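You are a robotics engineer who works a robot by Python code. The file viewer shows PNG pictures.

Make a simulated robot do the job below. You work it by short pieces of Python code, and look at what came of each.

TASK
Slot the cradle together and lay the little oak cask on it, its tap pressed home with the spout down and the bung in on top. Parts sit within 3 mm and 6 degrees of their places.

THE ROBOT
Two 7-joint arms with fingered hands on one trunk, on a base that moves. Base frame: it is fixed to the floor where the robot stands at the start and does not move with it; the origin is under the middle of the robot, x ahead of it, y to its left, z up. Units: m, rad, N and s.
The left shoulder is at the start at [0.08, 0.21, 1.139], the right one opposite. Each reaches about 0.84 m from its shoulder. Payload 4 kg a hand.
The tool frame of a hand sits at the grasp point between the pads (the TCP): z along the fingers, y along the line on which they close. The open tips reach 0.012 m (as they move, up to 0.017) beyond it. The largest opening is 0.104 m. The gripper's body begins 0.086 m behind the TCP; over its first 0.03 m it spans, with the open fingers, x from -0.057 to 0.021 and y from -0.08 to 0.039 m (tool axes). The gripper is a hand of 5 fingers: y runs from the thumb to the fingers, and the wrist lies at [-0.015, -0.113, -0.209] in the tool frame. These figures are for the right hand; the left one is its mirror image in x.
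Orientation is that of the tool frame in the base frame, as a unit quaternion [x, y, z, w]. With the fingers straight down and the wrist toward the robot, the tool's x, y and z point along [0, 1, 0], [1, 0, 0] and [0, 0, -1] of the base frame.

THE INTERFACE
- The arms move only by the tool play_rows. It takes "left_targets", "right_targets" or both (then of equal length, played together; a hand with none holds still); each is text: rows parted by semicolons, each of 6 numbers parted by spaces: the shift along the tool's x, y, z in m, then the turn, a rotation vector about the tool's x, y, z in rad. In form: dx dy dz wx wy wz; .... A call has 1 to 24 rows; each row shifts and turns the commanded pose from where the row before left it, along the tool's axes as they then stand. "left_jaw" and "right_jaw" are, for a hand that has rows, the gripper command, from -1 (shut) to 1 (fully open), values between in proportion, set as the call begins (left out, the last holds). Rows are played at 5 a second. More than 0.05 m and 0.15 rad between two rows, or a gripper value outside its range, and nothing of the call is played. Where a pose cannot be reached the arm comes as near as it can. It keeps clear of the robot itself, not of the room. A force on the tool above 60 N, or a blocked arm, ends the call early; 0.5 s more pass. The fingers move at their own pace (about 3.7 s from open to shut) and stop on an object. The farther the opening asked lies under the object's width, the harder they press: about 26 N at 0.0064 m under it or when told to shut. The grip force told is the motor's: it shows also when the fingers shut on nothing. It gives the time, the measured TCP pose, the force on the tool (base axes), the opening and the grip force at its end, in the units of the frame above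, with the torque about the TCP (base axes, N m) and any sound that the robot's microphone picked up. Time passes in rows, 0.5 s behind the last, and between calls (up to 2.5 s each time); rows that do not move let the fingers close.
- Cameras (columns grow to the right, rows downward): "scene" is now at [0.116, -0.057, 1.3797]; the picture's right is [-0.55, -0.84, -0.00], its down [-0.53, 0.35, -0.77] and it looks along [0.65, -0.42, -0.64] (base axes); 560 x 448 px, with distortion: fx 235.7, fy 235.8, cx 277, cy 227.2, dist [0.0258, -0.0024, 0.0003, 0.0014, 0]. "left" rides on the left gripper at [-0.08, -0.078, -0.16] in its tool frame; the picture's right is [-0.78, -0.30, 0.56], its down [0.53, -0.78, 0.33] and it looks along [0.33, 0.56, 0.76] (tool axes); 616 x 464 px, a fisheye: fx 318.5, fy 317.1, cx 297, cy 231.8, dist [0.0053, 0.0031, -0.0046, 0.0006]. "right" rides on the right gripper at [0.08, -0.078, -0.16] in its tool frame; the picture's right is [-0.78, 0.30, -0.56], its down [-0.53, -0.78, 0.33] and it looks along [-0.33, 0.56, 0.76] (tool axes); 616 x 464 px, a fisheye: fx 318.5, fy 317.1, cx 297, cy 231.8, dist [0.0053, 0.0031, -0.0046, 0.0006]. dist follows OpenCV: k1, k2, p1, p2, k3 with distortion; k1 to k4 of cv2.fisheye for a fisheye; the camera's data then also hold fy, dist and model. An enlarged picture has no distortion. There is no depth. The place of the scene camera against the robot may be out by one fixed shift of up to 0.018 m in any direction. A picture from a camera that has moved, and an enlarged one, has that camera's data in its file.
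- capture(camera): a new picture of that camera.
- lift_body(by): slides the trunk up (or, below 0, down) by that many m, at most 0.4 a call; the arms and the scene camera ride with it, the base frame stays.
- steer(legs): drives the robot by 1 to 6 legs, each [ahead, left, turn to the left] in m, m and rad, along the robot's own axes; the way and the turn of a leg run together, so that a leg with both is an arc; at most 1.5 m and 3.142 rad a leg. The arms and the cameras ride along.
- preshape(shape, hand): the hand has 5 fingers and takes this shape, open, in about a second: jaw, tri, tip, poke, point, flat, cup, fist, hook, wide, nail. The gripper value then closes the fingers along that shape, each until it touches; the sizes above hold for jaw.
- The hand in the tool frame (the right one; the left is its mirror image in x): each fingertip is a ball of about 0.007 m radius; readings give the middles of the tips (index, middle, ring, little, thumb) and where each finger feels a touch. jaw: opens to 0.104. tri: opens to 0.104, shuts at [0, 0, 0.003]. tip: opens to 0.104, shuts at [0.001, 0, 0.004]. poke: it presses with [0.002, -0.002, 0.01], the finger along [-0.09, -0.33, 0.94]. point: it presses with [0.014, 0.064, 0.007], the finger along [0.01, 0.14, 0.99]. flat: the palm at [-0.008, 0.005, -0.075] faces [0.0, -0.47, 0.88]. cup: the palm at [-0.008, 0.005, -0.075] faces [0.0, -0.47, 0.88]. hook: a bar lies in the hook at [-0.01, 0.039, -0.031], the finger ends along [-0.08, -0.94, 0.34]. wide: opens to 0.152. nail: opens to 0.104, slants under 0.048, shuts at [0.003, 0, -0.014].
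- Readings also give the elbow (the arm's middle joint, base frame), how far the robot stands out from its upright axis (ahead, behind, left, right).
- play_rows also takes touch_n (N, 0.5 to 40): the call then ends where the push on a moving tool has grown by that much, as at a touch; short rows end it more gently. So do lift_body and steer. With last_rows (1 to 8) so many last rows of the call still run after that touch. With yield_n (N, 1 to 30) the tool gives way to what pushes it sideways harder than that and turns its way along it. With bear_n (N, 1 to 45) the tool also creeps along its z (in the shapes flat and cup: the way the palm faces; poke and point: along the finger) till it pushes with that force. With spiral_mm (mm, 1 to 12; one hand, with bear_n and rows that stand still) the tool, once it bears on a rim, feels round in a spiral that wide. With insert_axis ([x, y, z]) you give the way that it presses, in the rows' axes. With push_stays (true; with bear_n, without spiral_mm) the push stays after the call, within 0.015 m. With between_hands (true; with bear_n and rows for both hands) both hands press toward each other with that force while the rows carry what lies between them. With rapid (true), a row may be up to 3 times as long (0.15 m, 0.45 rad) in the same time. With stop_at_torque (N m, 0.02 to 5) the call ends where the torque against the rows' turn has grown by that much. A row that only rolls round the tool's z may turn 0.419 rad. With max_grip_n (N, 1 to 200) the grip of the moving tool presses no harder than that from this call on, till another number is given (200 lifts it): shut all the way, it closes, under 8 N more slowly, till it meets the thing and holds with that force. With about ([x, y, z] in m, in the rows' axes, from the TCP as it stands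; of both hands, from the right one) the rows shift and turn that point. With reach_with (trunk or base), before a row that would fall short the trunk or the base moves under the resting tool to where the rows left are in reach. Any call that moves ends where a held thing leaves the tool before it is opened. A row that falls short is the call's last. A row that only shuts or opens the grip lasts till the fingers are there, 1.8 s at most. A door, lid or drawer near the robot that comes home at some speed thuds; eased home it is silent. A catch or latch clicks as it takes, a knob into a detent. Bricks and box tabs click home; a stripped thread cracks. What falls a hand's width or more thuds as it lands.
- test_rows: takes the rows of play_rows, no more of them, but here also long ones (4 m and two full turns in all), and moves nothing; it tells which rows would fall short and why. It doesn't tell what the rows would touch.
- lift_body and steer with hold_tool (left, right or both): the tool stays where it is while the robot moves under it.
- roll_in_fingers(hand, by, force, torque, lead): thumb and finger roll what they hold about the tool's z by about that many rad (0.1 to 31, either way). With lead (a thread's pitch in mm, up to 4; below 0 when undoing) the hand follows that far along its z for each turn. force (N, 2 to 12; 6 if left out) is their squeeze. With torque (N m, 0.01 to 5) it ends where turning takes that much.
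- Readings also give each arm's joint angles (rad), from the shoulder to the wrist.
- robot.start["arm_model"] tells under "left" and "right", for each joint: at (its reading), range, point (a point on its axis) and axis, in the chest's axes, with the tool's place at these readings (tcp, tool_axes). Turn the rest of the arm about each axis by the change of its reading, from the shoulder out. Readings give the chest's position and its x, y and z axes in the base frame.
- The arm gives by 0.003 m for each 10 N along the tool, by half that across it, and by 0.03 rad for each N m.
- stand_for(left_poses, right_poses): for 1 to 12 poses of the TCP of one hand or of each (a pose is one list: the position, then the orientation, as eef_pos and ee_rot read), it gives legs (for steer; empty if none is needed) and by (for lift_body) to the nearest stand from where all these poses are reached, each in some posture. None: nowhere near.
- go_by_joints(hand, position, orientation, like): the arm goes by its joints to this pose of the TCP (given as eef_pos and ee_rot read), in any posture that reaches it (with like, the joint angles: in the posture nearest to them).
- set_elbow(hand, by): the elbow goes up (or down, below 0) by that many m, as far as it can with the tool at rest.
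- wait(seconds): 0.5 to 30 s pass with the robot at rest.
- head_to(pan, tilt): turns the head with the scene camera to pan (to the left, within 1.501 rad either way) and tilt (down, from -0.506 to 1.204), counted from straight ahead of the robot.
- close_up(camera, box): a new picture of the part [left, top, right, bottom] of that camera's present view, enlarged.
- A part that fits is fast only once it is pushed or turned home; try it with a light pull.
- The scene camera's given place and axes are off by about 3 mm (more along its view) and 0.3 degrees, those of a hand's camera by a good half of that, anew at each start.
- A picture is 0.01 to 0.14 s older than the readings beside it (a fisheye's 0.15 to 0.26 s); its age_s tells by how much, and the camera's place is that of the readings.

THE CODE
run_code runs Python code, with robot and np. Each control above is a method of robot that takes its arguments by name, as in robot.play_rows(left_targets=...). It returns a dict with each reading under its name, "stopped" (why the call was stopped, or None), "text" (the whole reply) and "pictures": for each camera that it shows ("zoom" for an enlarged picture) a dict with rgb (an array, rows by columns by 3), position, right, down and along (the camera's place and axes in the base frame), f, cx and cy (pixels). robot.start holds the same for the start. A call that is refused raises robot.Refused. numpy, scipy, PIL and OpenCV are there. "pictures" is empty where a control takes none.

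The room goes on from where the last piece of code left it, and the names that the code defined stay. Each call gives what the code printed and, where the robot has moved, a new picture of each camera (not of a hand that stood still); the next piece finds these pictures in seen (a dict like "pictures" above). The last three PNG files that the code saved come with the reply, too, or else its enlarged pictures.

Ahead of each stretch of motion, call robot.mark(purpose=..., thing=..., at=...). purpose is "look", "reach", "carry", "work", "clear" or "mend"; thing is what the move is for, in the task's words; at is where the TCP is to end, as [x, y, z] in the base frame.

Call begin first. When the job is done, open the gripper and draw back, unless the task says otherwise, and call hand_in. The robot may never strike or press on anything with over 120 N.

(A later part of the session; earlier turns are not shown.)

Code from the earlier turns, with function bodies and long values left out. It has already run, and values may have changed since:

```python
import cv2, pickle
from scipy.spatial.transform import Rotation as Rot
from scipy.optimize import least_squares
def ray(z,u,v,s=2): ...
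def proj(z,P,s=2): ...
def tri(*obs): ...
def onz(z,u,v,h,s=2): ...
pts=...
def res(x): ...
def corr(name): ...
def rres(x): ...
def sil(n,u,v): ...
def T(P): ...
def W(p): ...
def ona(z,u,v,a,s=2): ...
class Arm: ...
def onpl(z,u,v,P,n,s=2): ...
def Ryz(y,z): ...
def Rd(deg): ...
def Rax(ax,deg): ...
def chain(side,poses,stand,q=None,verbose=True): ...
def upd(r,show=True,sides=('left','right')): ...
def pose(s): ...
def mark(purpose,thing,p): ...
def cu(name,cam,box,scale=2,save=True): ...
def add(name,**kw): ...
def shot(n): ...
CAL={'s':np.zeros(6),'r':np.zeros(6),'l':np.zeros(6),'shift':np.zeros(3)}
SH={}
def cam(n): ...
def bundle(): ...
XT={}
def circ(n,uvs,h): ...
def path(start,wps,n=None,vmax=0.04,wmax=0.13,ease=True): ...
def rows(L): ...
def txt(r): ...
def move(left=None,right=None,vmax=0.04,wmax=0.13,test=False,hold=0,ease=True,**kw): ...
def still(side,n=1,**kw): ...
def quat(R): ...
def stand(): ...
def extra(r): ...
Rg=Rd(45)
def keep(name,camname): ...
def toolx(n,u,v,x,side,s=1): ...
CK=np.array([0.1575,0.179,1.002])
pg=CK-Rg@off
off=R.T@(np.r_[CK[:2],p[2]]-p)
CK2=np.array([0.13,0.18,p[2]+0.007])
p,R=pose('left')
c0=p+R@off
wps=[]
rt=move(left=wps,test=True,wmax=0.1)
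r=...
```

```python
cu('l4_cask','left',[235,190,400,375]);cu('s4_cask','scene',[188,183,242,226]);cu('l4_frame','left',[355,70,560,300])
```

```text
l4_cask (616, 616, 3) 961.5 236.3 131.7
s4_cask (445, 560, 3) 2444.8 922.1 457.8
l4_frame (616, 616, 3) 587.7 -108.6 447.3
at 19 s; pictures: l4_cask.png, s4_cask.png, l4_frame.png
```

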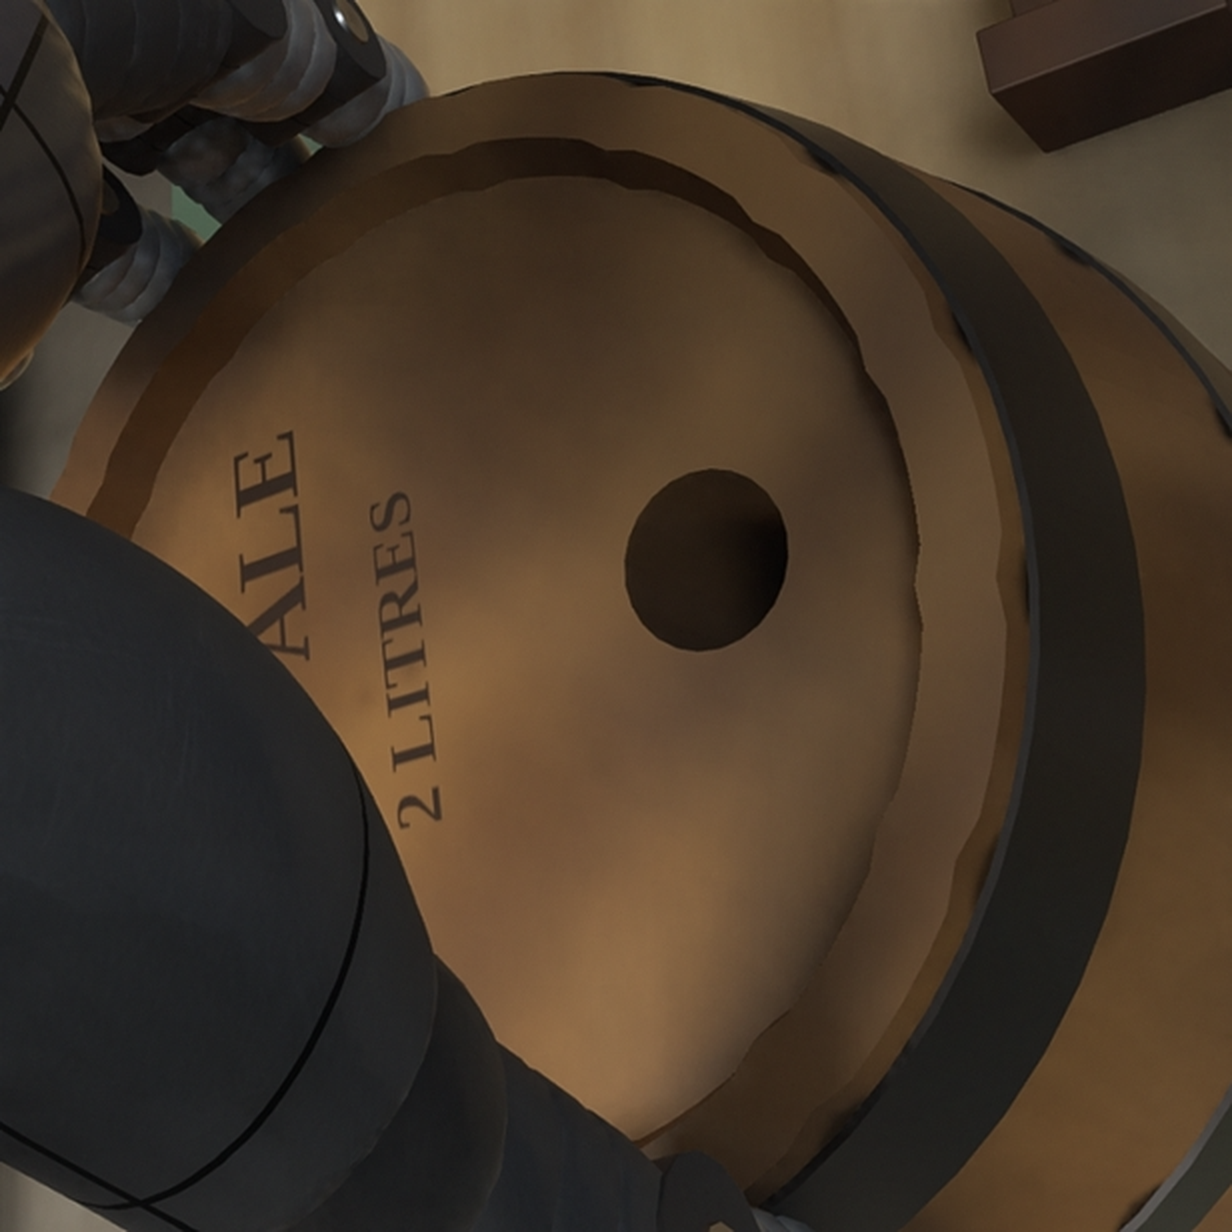

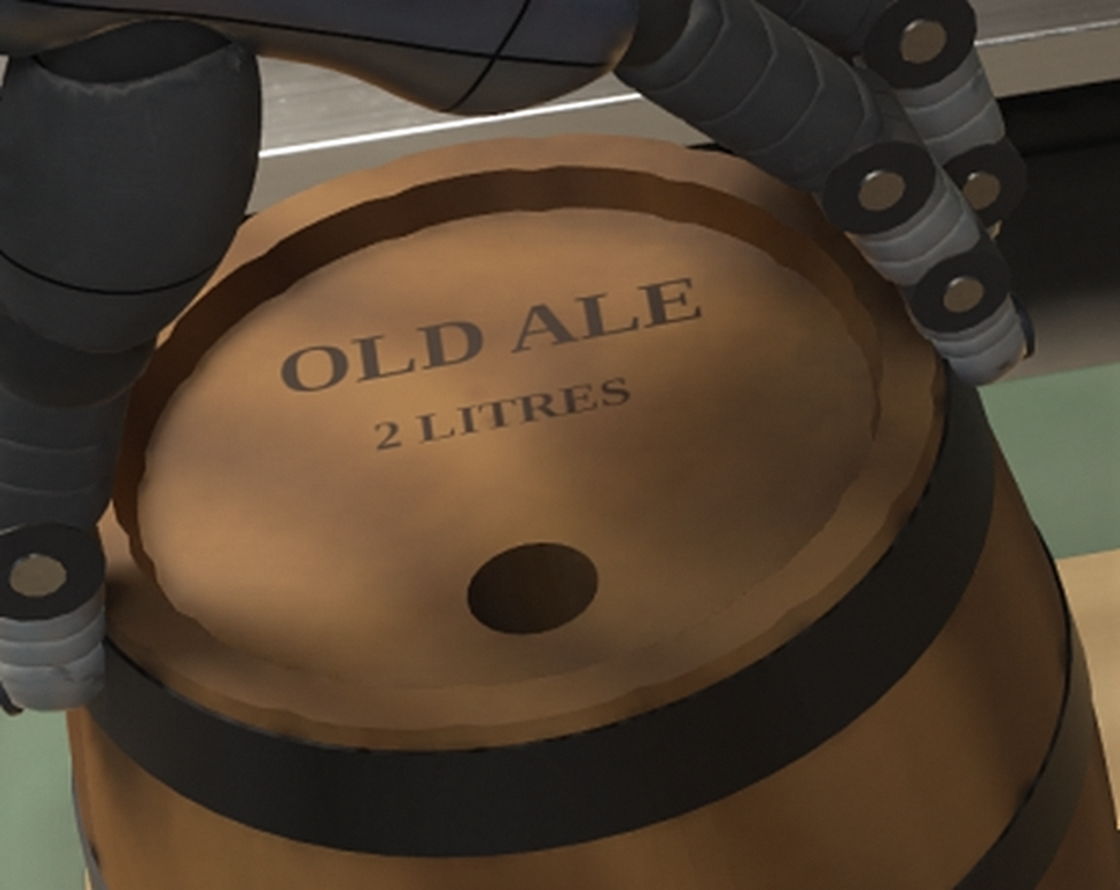

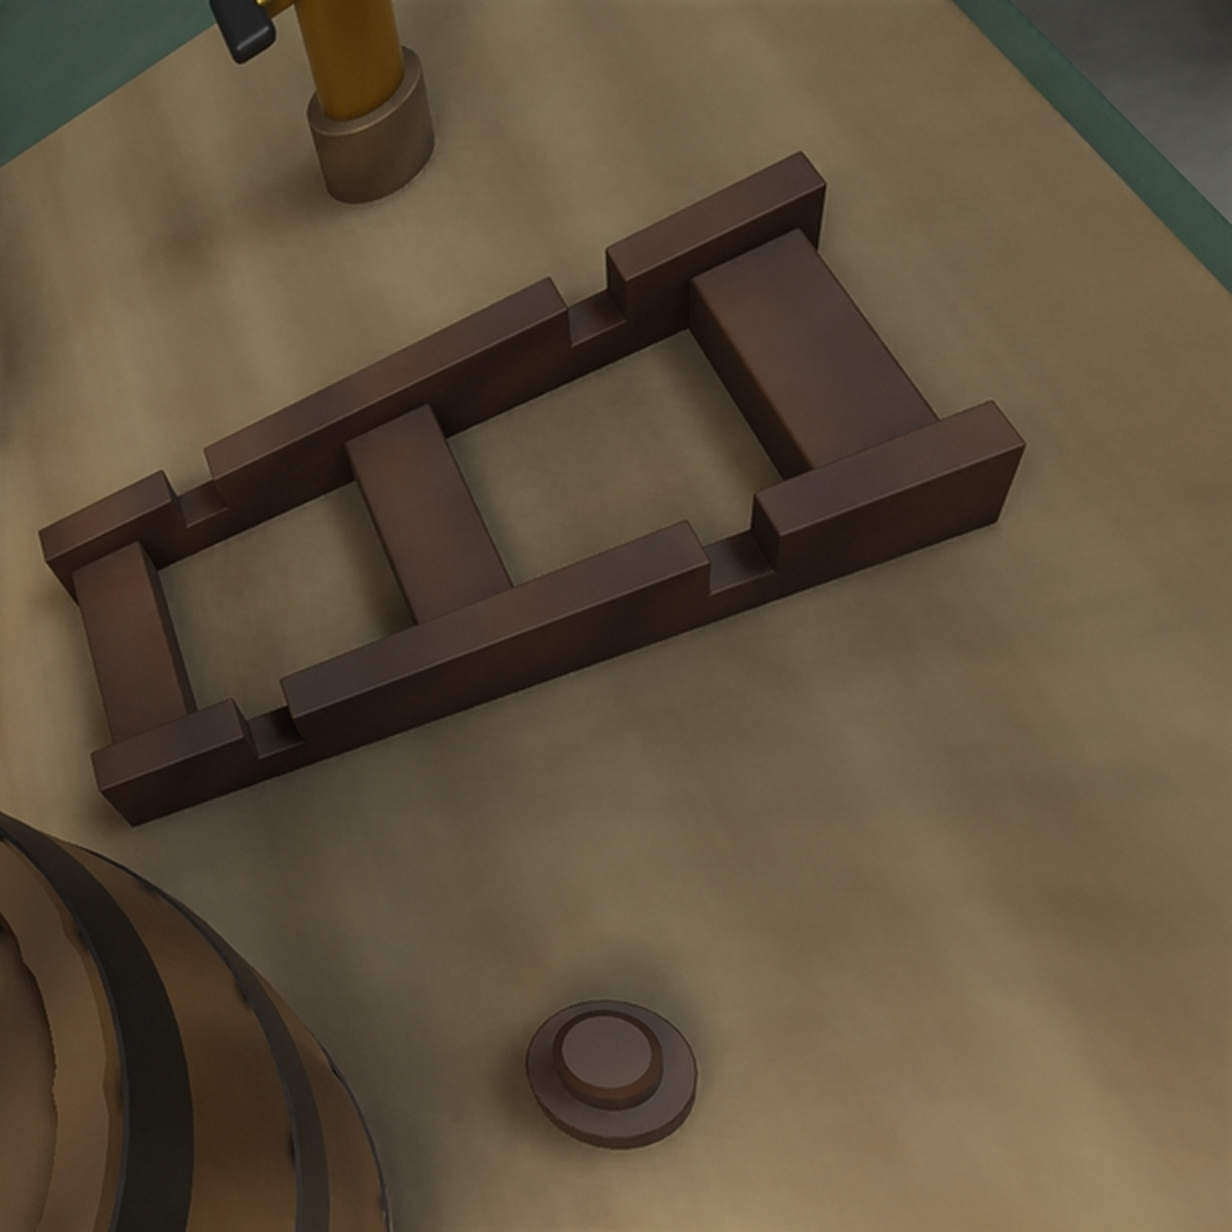

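```python
add('l4_frame',nearR_out=(803,151),nearR_in=(826,184),nearL_in=(992,400),nearL_out=(1026,444),farL_out=(99,790),farL_in=(90,755),farR_in=(47,561),farR_out=(38,532),bungtop=(606,1051))
add('l4_cask',hole2=(706,560),farL_out=(991,94),farL_in=(976,33),E2=(294,431),two2=(439,822))
add('s4_cask',hole2=(533,588),E2=(702,317),two2=(377,450))
bundle()
for k in XT: print(k,XT[k])
def head_dir(n,A,B,h=0.9945):
    d=T(onz(cam(n),*B,h))-T(onz(cam(n),*A,h));return np.degrees(np.arctan2(d[1],d[0]))+90
print(head_dir('s4_cask',(357,383),(702,317)),head_dir('l4_cask',(309,661),(294,431)),'before',head_dir('l2_cask',(364,472),(340,239)))
print(circ('s4_cask',[(250,216),(400,155),(560,133),(680,145),(935,440),(880,546),(770,638),(620,703),(440,731),(290,718),(170,672)],1.002))
```

```text
cost 85.07728804110346 449
{'s': array([-0.0015, -0.0004,  0.001 ,  0.0022, -0.0074, -0.0029]), 'r': array([ 0.0012, -0.0008, -0.0028,  0.004 , -0.    , -0.0022]), 'l': array([ 0.0011, -0.0009,  0.0037, -0.    , -0.0037, -0.0013]), 'shift': array([ 0.0005, -0.0037,  0.0066])}
{'l': array([ 0.1,  0.3,  0.1,  1.1, -0.3, -0.8]), 'l1': array([ 0.2,  0.3, -0.2,  0.5, -0.4,  0.2]), 'r': array([ 0.1,  0.1, -0.1, -0.1, -0.1,  0.7]), 'r1': array([-0.2,  0. ,  0.7, -0. , -0.3, -0.1]), 's': array([ 0.3, -0.2,  0.2, -0.6,  0.4, -0.2]), 's1': array([-0.1,  0. , -0. ,  0.2, -1. ,  0.1]), 'l2': array([ 0. , -0.4, -0.2, -0.7, -0.1,  0.7]), 'l4': array([-0.3, -0.4, -0.2, -0.1,  0.8,  0.3]), 's4': array([-0.1,  0.2, -0.1,  0.5,  0.4,  0.4])}
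nearL_out [-0.1002  0.0524  0.8419]
nearL_in [-0.0999  0.0392  0.8419]
nearR_in [-0.0998 -0.0372  0.8417]
nearR_out [-0.0998 -0.0506  0.8418]
farL_out [0.1087 0.0531 0.8421]
farL_in [0.1089 0.0397 0.8418]
farR_in [ 0.1088 -0.0366  0.842 ]
farR_out [ 0.109  -0.0501  0.8419]
nearL_out_bot [-0.0993  0.0524  0.8125]
nearR_in_bot [-0.0997 -0.0376  0.813 ]
taphole [0.1726 0.1562 0.9964]
bungtop [0.0139 0.1608 0.8464]
taptop [-0.0254 -0.1585  0.9042]
b1TL [ 0.13   -0.1159  0.894 ]
b1TR [ 0.1282 -0.2588  0.8949]
b1BL [ 0.1289 -0.1164  0.8132]
b1BR [ 0.1288 -0.2593  0.8128]
b2TL [ 0.2194 -0.1158  0.8944]
b2TR [ 0.2186 -0.2589  0.8943]
b2BL [ 0.2191 -0.116   0.8129]
b2BR [ 0.2201 -0.2591  0.8111]
spout [-0.0607 -0.1589  0.8881]
b1TLb [ 0.1406 -0.1161  0.8942]
b2TLb [ 0.2299 -0.1162  0.8949]
hole2 [0.1038 0.1766 0.9948]
E2 [0.1516 0.1501 0.9952]
two2 [0.1359 0.1952 0.9947]
2.403134473239433 1.7953034126692842 before 119.43084311216884
(array([0.1303, 0.177 , 0.0586]), np.float64(0.0009749203295851341))
at 19 s; pictures: none, as the robot has not moved
```

```python
p,R=pose('left')
mark('clear','the cask',p+[0,0,0.05])
r=still('left',left_jaw=0.85)
B1=np.array([0.1345,-0.1875,0.813]);B2=np.array([0.2245,-0.1875,0.813])
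g=np.array([0,0.005,0.044])
mark('reach','the first cradle board',B1+g+[0,0,0.05])
r=move(left=[(p+[0,0,0.03],R),(p+[0,0.01,0.05],R)],right=[(B1+g+[-0.03,-0.015,0.12],Rd(0)),(B1+g+[0,0,0.05],Rd(0))],right_jaw=-0.15,vmax=0.035);extra(r)
cu('r5_b','right',[180,170,480,420])
```

```text
t 20.0 stopped: None
  left p [0.1243 0.1807 0.9946] y [ 0.263 -0.965 -0.   ] z [ 0.011  0.004 -1.   ] F [-0.6 -0.   0. ] Tq [-0.03  0.02 -0.01] w 0.1419 gf 0.1
t 23.3 stopped: None
  left p [0.1261 0.191  1.0468] y [ 0.265 -0.964 -0.006] z [ 0.002  0.007 -1.   ] F [-0.5 -0.6  0.7] Tq [ 0.02 -0.03  0.01] w 0.1407 gf 0.0
  right p [ 0.1357 -0.1797  0.9088] y [ 1.     0.002 -0.003] z [-0.003 -0.    -1.   ] F [-1.1 -0.3 -0.4] Tq [-0.03  0.01  0.02] w 0.0436 gf 0.2
left_shape: wide
left_fingertips: [[-0.0064, 0.0754, -0.0084], [0.0109, 0.0785, -0.0081], [0.0288, 0.0775, -0.012], [0.0447, 0.0738, -0.033], [-0.001, -0.0778, -0.0104]]
left_joint angles: [0.129, 1.295, -0.579, 0.827, 1.131, -1.588, -0.862]
right_shape: jaw
right_fingertips: [[0.0064, 0.0284, 0.0045], [-0.0115, 0.0286, 0.0042], [-0.0272, 0.0297, 0.0004], [-0.0421, 0.0319, -0.0116], [-0.0007, -0.0306, 0.0031]]
right_joint angles: [0.841, 1.035, -1.133, 1.213, 0.78, -1.1, 0.215]
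left joints allow a turn about the tool's z of: [0.524, -2.793]
right joints allow a turn about the tool's z of: [1.92, -1.222]
r5_b (616, 616, 3) 518.0 227.5 164.8
at 23 s; pictures: scene, right, left, r5_b.png
```

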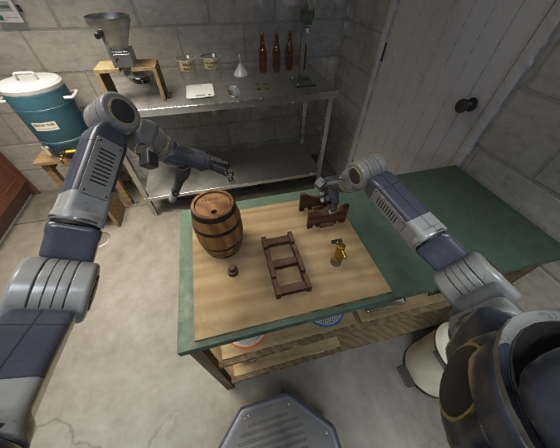

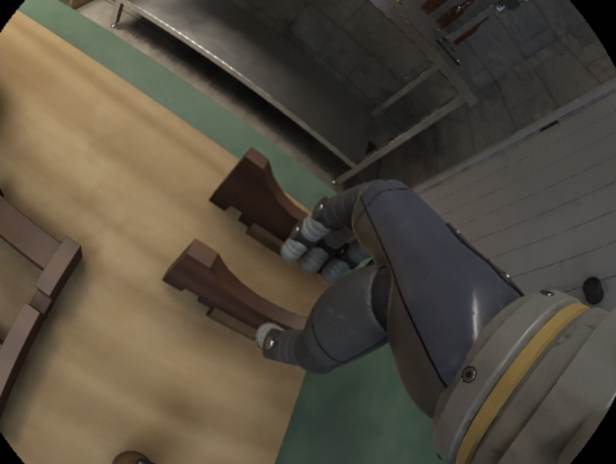

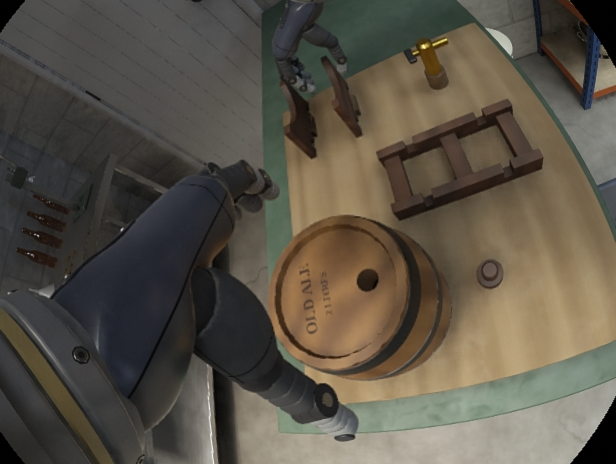

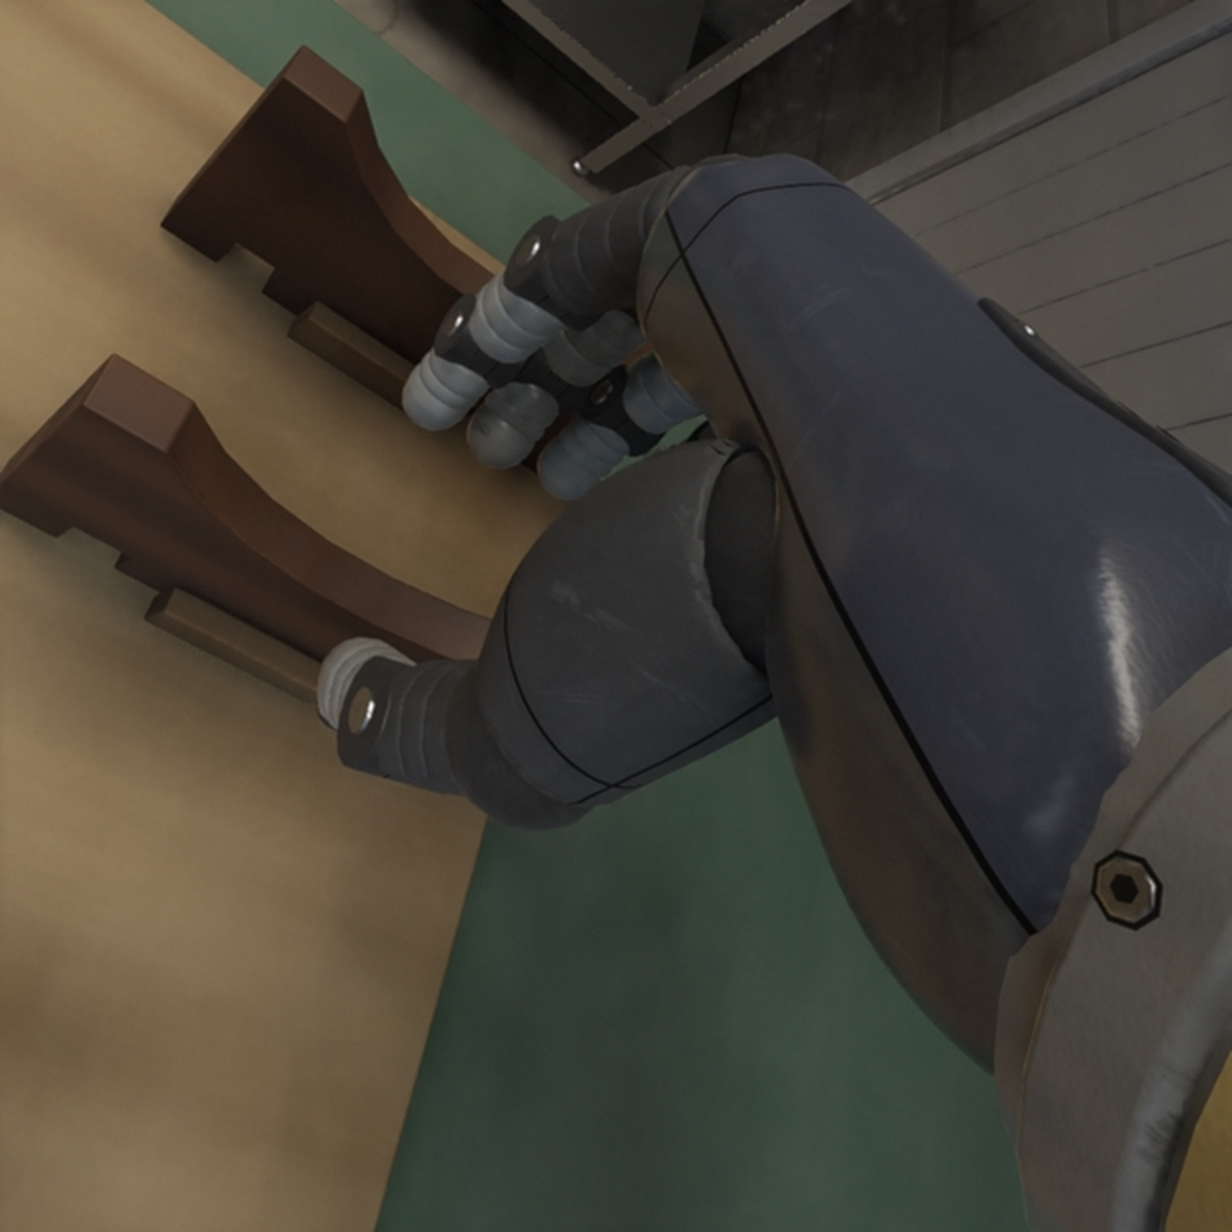

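```python
print([T(onz(cam('r5_b'),u,v,0.8943)) for u,v in [(84,404),(114,353),(282,76),(304,45)]])
add('r5_b',b1TL=(84,404),b1TLb=(114,353),b2TL=(282,76),b2TLb=(304,45),b2BL=(160,224))
import io,contextlib
def qb():
    with contextlib.redirect_stdout(io.StringIO()): bundle()
qb();print(CAL,SH['r5'])
for k in XT:
    if k[0]=='b':print(k,XT[k])
B1[0]=(XT['b1TL'][0]+XT['b1TLb'][0])/2-0.0005;B1[1]=XT['b1TL'][1]-0.0714;print(B1)
assert abs(B1[0]-0.1345)<0.003
mark('reach','the first cradle board',B1+g)
r=move(right=[(B1+g,Rd(0))],vmax=0.015,right_jaw=-0.45)
r=still('right',right_jaw=-1,max_grip_n=200);extra(r)
```

```text
[array([ 0.1286, -0.1164,  0.8943]), array([ 0.1397, -0.1162,  0.8943]), array([ 0.217 , -0.1157,  0.8943]), array([ 0.2285, -0.1163,  0.8943])]
{'s': array([-0.0016, -0.0004,  0.0011,  0.002 , -0.0072, -0.0029]), 'r': array([ 0.0013, -0.0014, -0.0029,  0.003 , -0.0001, -0.0025]), 'l': array([ 0.0014, -0.0008,  0.004 , -0.    , -0.0036, -0.0011]), 'shift': array([ 0.0006, -0.0036,  0.0064])} [ 0.0003 -0.      0.0004 -0.0003 -0.0002 -0.0004]
bungtop [0.0138 0.1608 0.846 ]
b1TL [ 0.1299 -0.116   0.8935]
b1TR [ 0.1282 -0.2589  0.8944]
b1BL [ 0.1288 -0.1164  0.8127]
b1BR [ 0.1288 -0.2594  0.8123]
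b2TL [ 0.2191 -0.1158  0.894 ]
b2TR [ 0.2186 -0.259   0.8938]
b2BL [ 0.2192 -0.1161  0.8123]
b2BR [ 0.2201 -0.2593  0.8105]
b1TLb [ 0.1409 -0.1161  0.8936]
b2TLb [ 0.2298 -0.1163  0.8944]
[ 0.1349 -0.1874  0.813 ]
t 25.5 stopped: None
  right p [ 0.1326 -0.1834  0.8585] y [1.    0.002 0.003] z [ 0.003  0.    -1.   ] F [-0.3  0.9  0.2] Tq [ 0.02 -0.03  0.01] w 0.0305 gf 0.1
t 27.2 stopped: None
  right p [ 0.1315 -0.1845  0.8585] y [1.    0.006 0.007] z [ 0.007 -0.    -1.   ] F [ 1.9 -1.2  0.3] Tq [-0.04 -0.01  0.18] w 0.0046 gf 25.6
left_mean force: [0.01, -0.12, 0.16]
left_shape: wide
left_fingertips: [[-0.0064, 0.0754, -0.0084], [0.0109, 0.0785, -0.0081], [0.0288, 0.0775, -0.012], [0.0447, 0.0738, -0.033], [-0.001, -0.0778, -0.0104]]
left_joint angles: [0.129, 1.295, -0.581, 0.831, 1.131, -1.59, -0.86]
right_mean force: [0.8, -0.73, 0.14]
right_shape: jaw
right_fingertips: [[0.0088, 0.0081, 0.0037], [-0.0105, 0.0089, 0.0042], [-0.0287, 0.0081, 0.0009], [-0.043, 0.0074, -0.0123], [0.0016, -0.0114, 0.0032]]
right_touch: [[0.0092, 0.0037, 0.0037], [-0.0114, 0.0042, 0.0038], [-0.0271, 0.0032, 0.0005], [-0.0435, 0.0025, -0.0117], [0.0018, -0.0079, 0.002]]
right_joint angles: [0.846, 0.941, -1.154, 1.155, 0.728, -0.986, 0.173]
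right joints allow a turn about the tool's z of: [1.92, -1.222]
at 27 s; pictures: scene, right
```

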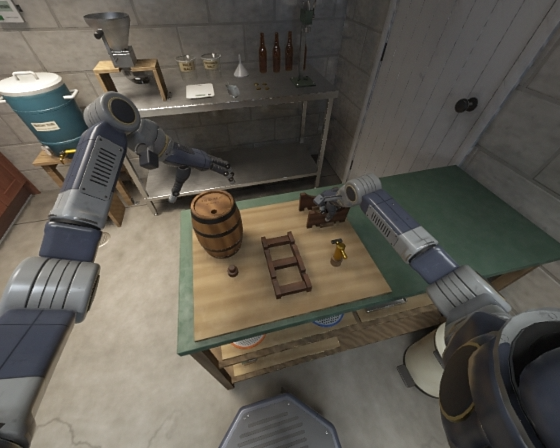

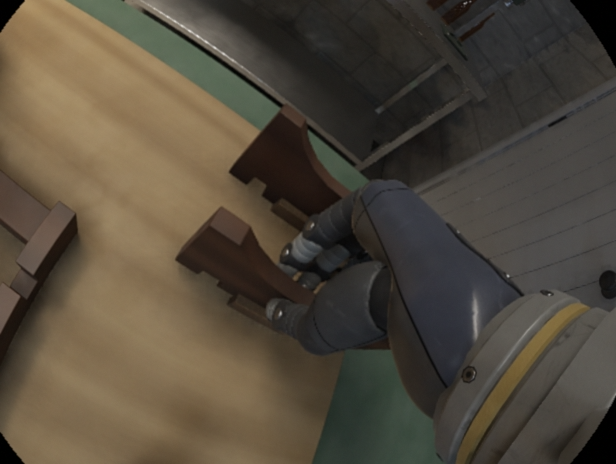

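```python
FC=np.mean([XT[k] for k in list(pts)[:8]],0);print(FC)
p,R=pose('right');hold_off=p-B1
tg=np.array([FC[0]+0.0542,FC[1],0.813])+hold_off
mark('carry','the first cradle board',tg)
r=move(right=[(p+[0,0,0.012],R),(p+[0,0,0.028],R),(p+[-0.02,0.04,0.052],R),(tg+[0.01,-0.03,0.052],R),(tg+[0,0,0.037],R)],vmax=0.018,hold=1);extra(r)
def box(camname,P,half):
    z=robot.capture(camera=camname)['pictures'][camname]
    d=W(P)-z['position'];v=np.array([[d@z['right'],d@z['down'],d@z['along']]])
    K=np.array([[z['f'],0,z['cx']],[0,z['fy'],z['cy']],[0,0,1]])
    if z['model']=='fisheye': u=cv2.fisheye.projectPoints(v[None],np.zeros(3),np.zeros(3),K,np.array(z['dist'],float))[0][0,0]
    else: u=cv2.projectPoints(v,np.zeros(3),np.zeros(3),K,np.array(z['dist'],float))[0][0,0]
    h=half/np.linalg.norm(d)*z['f'];H,Wd=z['rgb'].shape[:2]
    return [max(0,u[0]-h),max(0,u[1]-h),min(Wd,u[0]+h),min(H,u[1]+h)]
def look(name,P,half,**kw):
    c={'s':'scene','l':'left','r':'right'}[name[0]];return cu(name,c,box(c,P,half),**kw)
N1=np.array([FC[0]+0.0542,FC[1],0.855])
look('s6_a',N1+[0,0,0.015],0.07);look('l6_a',N1+[0,0,0.015],0.08);look('r6_a',N1,0.075)
```

```text
[0.0044 0.0013 0.8415]
t 31.3 stopped: None
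  right p [0.0573 0.0062 0.8943] y [ 1.    -0.001  0.004] z [ 0.004 -0.001 -1.   ] F [-0.7 -0.  -0.4] Tq [-0.    0.04  0.  ] w 0.0041 gf 26.0
left_shape: wide
left_fingertips: [[-0.0064, 0.0754, -0.0084], [0.0109, 0.0785, -0.0081], [0.0288, 0.0775, -0.012], [0.0447, 0.0738, -0.033], [-0.001, -0.0778, -0.0104]]
left_joint angles: [0.129, 1.295, -0.579, 0.829, 1.131, -1.59, -0.86]
right_shape: jaw
right_fingertips: [[0.0044, 0.0108, 0.0038], [-0.0104, 0.0076, 0.0034], [-0.0282, 0.006, 0.0004], [-0.0418, 0.0044, -0.0122], [0.0016, -0.0114, 0.0032]]
right_touch: [[0.0049, 0.0059, 0.0037], [-0.0097, 0.0035, 0.0035], [-0.027, 0.0012, 0.0001], -, [0.0, -0.0073, 0.0035]]
right_joint angles: [0.658, 0.85, -1.279, 1.623, 0.394, -1.339, 0.752]
right joints allow a turn about the tool's z of: [1.222, -2.618]
s6_a (445, 560, 3) 2336.5 265.3 120.7
l6_a (616, 616, 3) 1263.8 -204.6 668.1
r6_a (616, 616, 3) 801.6 411.3 85.8
at 31 s; pictures: scene, right, s6_a.png, l6_a.png, r6_a.png
```

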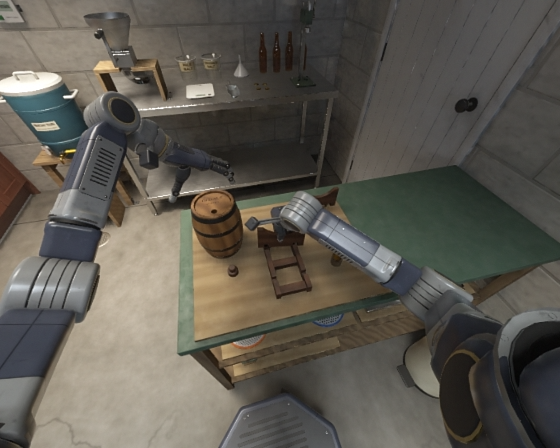

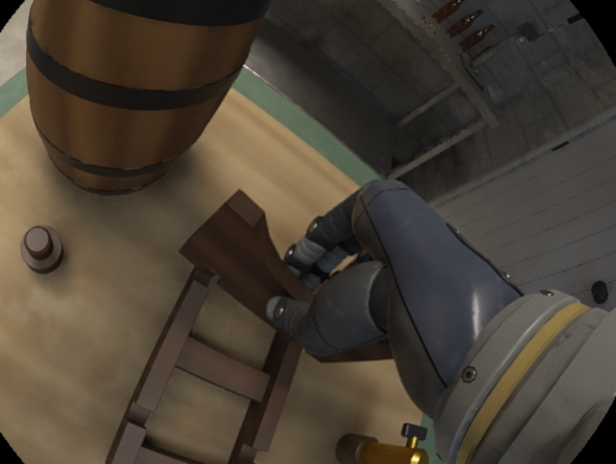

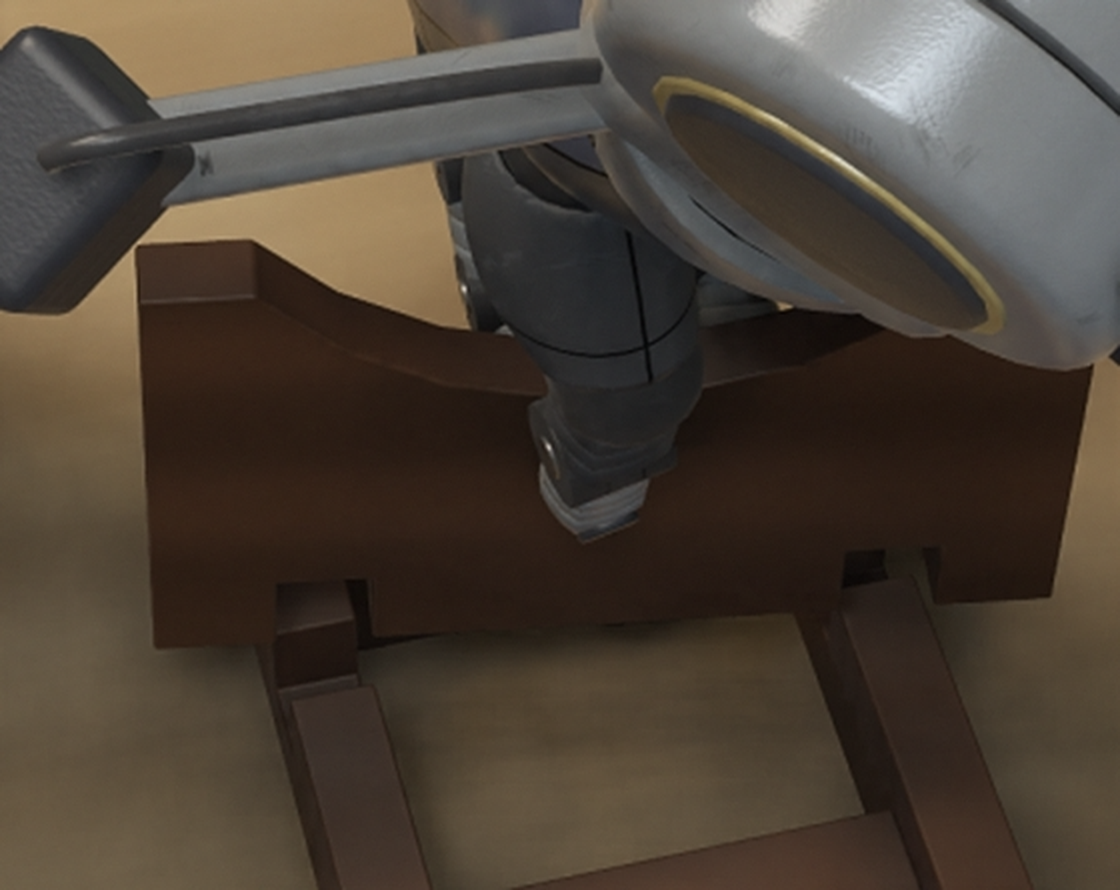

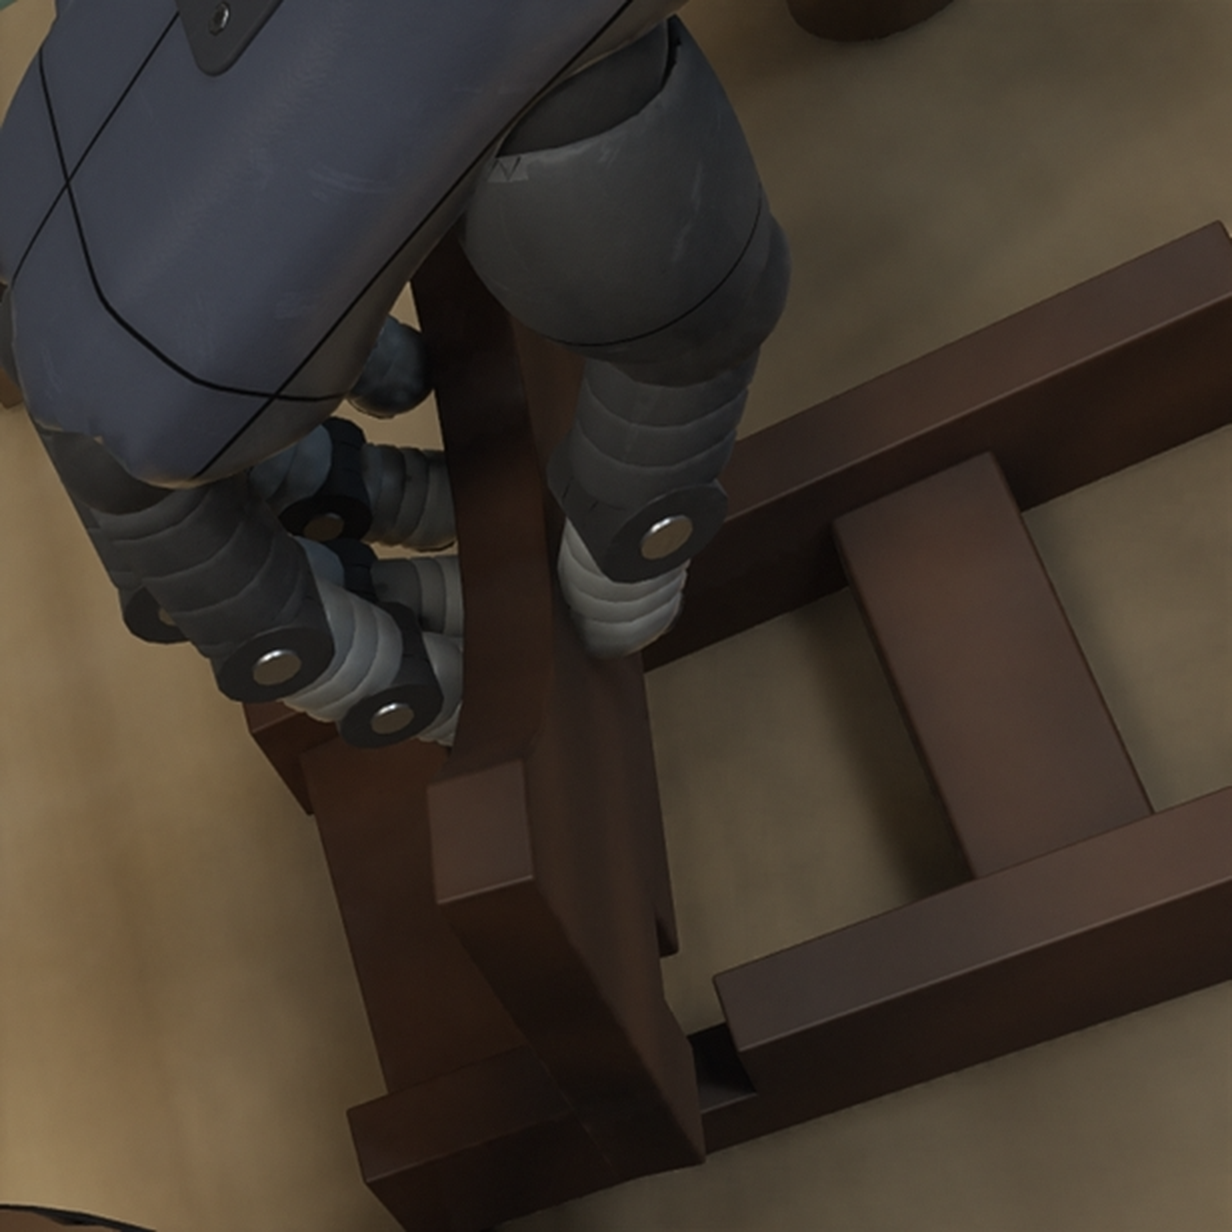

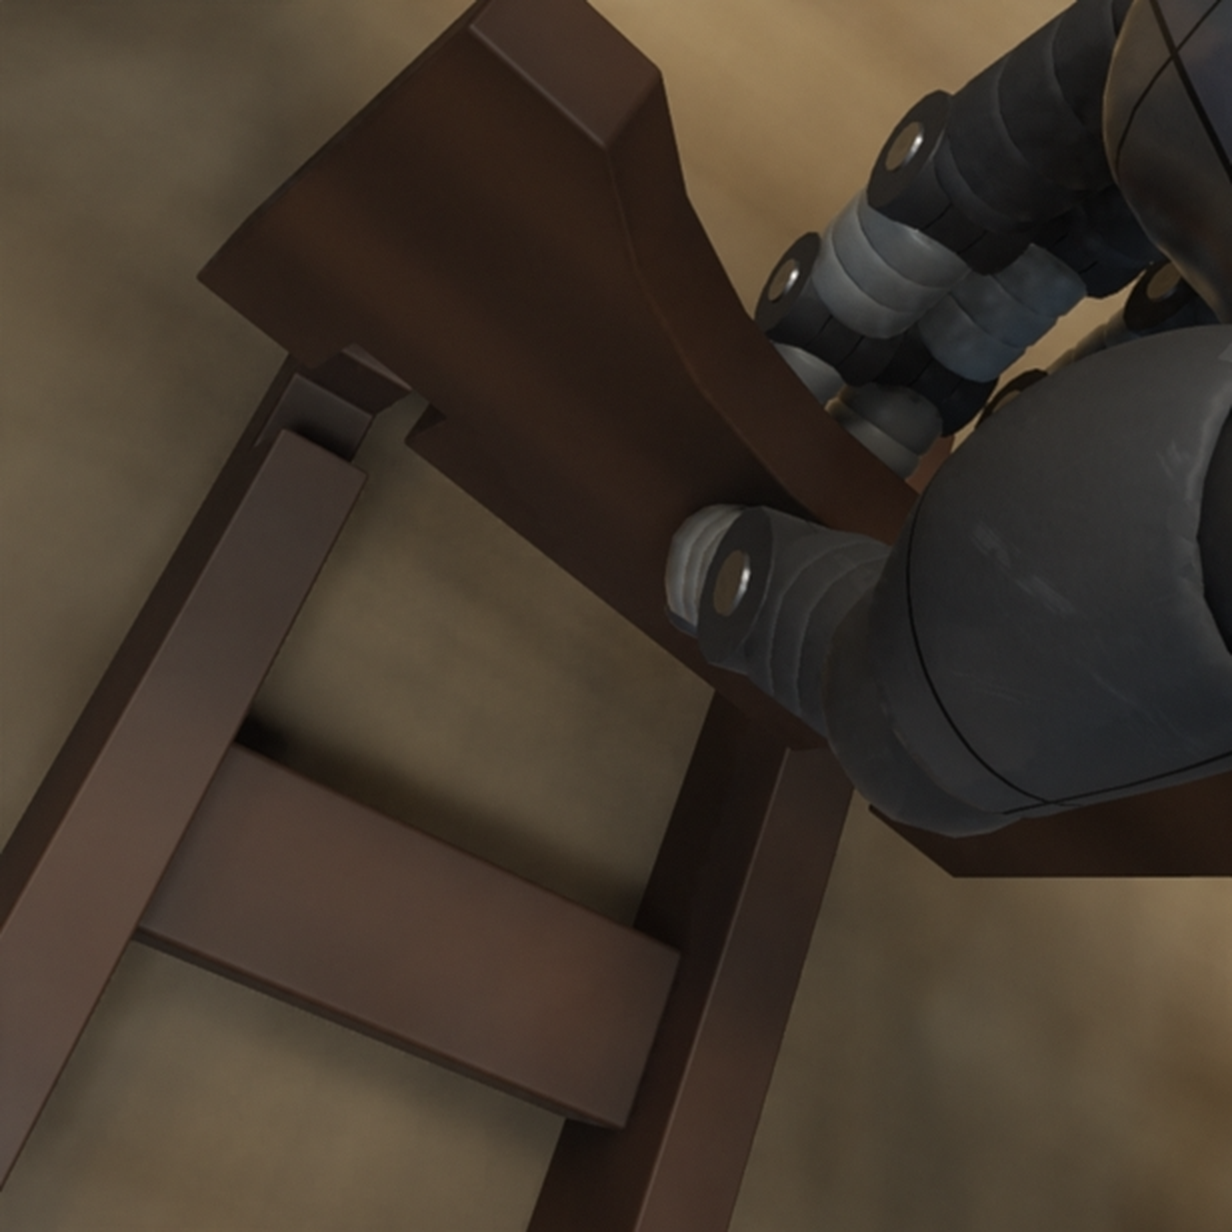

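```python
t2=0.00565;hw=0.0714;HB=0.0813
BM=dict(FBL=(-t2,hw,0),FBR=(-t2,-hw,0),FTL=(-t2,hw,HB),BTL=(t2,hw,HB),FHL=(-t2,0.0545,HB),BHL=(t2,0.0545,HB),FSL=(-t2,0.0362,0),FTR=(-t2,-hw,HB),BTR=(t2,-hw,HB),BBL=(t2,hw,0),FHR=(-t2,-0.0545,HB),BHR=(t2,-0.0545,HB))
def fp(a,l): return FC+[a,l,0]
ni,no,fe,ri,ro=0.0475,0.0609,0.1043,0.0381,0.0513
def fit(model,obs,ref,p0,R0=np.eye(3),verbose=True):
    names=list(obs)
    def f(x):
        R=Rot.from_rotvec(x[3:6]).as_matrix()@R0;out=[]
        for i,n in enumerate(names):
            z=cam(n);e=x[6+6*i:12+6*i];z['position']=z['position']+e[:3];Q=Rot.from_rotvec(e[3:])
            for a in('right','down','along'): z[a]=Q.apply(z[a])
            for k,uv in obs[n].items(): out+=list((proj(z,W(p0+x[:3]+R@np.array(model[k])))[0]-uv)/2)
            for P,uv in ref.get(n,[]): out+=list((proj(z,W(P))[0]-uv)/2)
            out+=list(e/np.array([.001]*3+[.002]*3))
        return np.array(out)
    s=least_squares(f,np.zeros(6+6*len(names)),x_scale=0.001)
    if verbose: print('pos',p0+s.x[:3],'rot deg',np.degrees(s.x[3:6]).round(2),'rms',np.sqrt(np.mean(s.fun**2)).round(2),'max',np.abs(s.fun).max().round(2),'\n',(s.x[6:].reshape(-1,6)*1000).round(1))
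    return p0+s.x[:3],Rot.from_rotvec(s.x[3:6]).as_matrix()@R0
obs={'s6_a':dict(FBL=(155,648),FBR=(1053,597),FTL=(139,304),BTL=(135,245),FHL=(257,298),BHL=(252,240)),
'l6_a':dict(FTL=(533,878),BTL=(437,903),FHL=(522,760),BHL=(428,787),FBL=(706,1162),FSL=(679,950)),
'r6_a':dict(FBL=(197,276),FTL=(470,26),FHL=(605,150),BHL=(662,73),FSL=(404,440),FBR=(953,877))}
ref={'s6_a':[(fp(ni,ro),(292,702)),(fp(ni,ri),(373,686)),(fp(no,ro),(276,632)),(fp(no,ri),(355,618)),(fp(ni,-ro),(912,576))],
'l6_a':[(fp(ni,ri),(714,975)),(fp(ni,ro),(738,1051)),(fp(fe,ri),(346,1111)),(fp(fe,ro),(364,1183)),(fp(-ni,-ro),(1220,220)),(fp(fe,-ri),(251,735))],
'r6_a':[(fp(ni,ro),(284,430)),(fp(ni,ri),(366,472)),(fp(ni,-ri),(787,748))]}
pb,Rb=fit(BM,obs,ref,N1);print('rel to notch',pb-fp(0.0542,0))
```

```text
pos [0.056  0.0016 0.8493] rot deg [ 2.22  0.79 -8.01] rms 2.02 max 13.02 
 [[ 1.1 -0.1 -1.1 -0.9  0.5  2.8]
 [ 0.2 -0.9 -0.9 -1.3  1.4  0.1]
 [-1.7 -0.8 -1.7 -1.2 -1.3 10.7]]
rel to notch [-0.0026  0.0004  0.0078]
at 31 s; pictures: none, as the robot has not moved
```

```python
ref['r6_a']=ref['r6_a'][:2]
pb,Rb=fit(BM,obs,ref,N1);print('rel to notch',pb-fp(0.0542,0))
for n in obs:
    print(n,{k:(proj(cam(n),W(pb+Rb@np.array(BM[k])))[0]-uv).round(0) for k,uv in obs[n].items()},[(proj(cam(n),W(P))[0]-uv).round(0) for P,uv in ref[n]])
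```

```text
pos [0.0549 0.0015 0.8494] rot deg [ 2.19  0.9  -8.57] rms 0.8 max 2.74 
 [[ 0.8 -0.  -1.1  0.3 -0.1  0.9]
 [-0.4 -1.  -0.8 -0.9  0.5  0.7]
 [-1.8 -0.  -0.6  0.7  0.2 -0.8]]
rel to notch [-0.0036  0.0002  0.0078]
s6_a {'FBL': array([-6., -1.]), 'FBR': array([-13.,   1.]), 'FTL': array([-6.,  1.]), 'BTL': array([-5.,  3.]), 'FHL': array([-8.,  2.]), 'BHL': array([-7.,  2.])} [array([-4., -0.]), array([-4., -1.]), array([-5.,  4.]), array([-4.,  2.]), array([-6.,  1.])]
l6_a {'FTL': array([-2., -6.]), 'BTL': array([-2., -5.]), 'FHL': array([-3., -7.]), 'BHL': array([-2., -6.]), 'FBL': array([-2., -7.]), 'FSL': array([-2., -8.])} [array([-0., -6.]), array([ 1., -7.]), array([-1., -6.]), array([-1., -6.]), array([-7., -2.]), array([-1., -6.])]
r6_a {'FBL': array([-5., 14.]), 'FTL': array([-6., 21.]), 'FHL': array([-4., 21.]), 'BHL': array([-5., 19.]), 'FSL': array([-0., 19.]), 'FBR': array([-4., 14.])} [array([-8., 10.]), array([-4., 14.])]
at 31 s; pictures: none, as the robot has not moved
```

```python
def hand_for(side,pobj,Robj,pnew,Rnew):
    p,R=pose(side);D=Rnew@Robj.T
    return (np.array(pnew)+D@(p-pobj),D@R)
I3=np.eye(3)
w1=hand_for('right',pb,Rb,fp(0.0542,0)+[0,0,0.004],I3);w2=hand_for('right',pb,Rb,fp(0.0542,0)+[0,0,-0.011],I3)
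r=move(right=[w1,w2],vmax=0.005,wmax=0.05,touch_n=3)
look('s7_a',N1+[0,0,0.0],0.07);look('l7_a',N1+[0,0,0.0],0.08);look('r7_a',N1+[0,0.01,0],0.08)
```

```text
t 33.2 stopped: None
  right p [0.0604 0.008  0.8758] y [0.989 0.149 0.016] z [ 0.021 -0.034 -0.999] F [ 0.3  0.7 -1.4] Tq [0.06 0.02 0.02] w 0.0047 gf 25.8
s7_a (445, 560, 3) 2336.5 265.3 90.7
l7_a (616, 616, 3) 1299.5 -226.6 645.7
r7_a (616, 616, 3) 661.6 389.4 134.0
at 33 s; pictures: scene, right, s7_a.png, l7_a.png, r7_a.png
```

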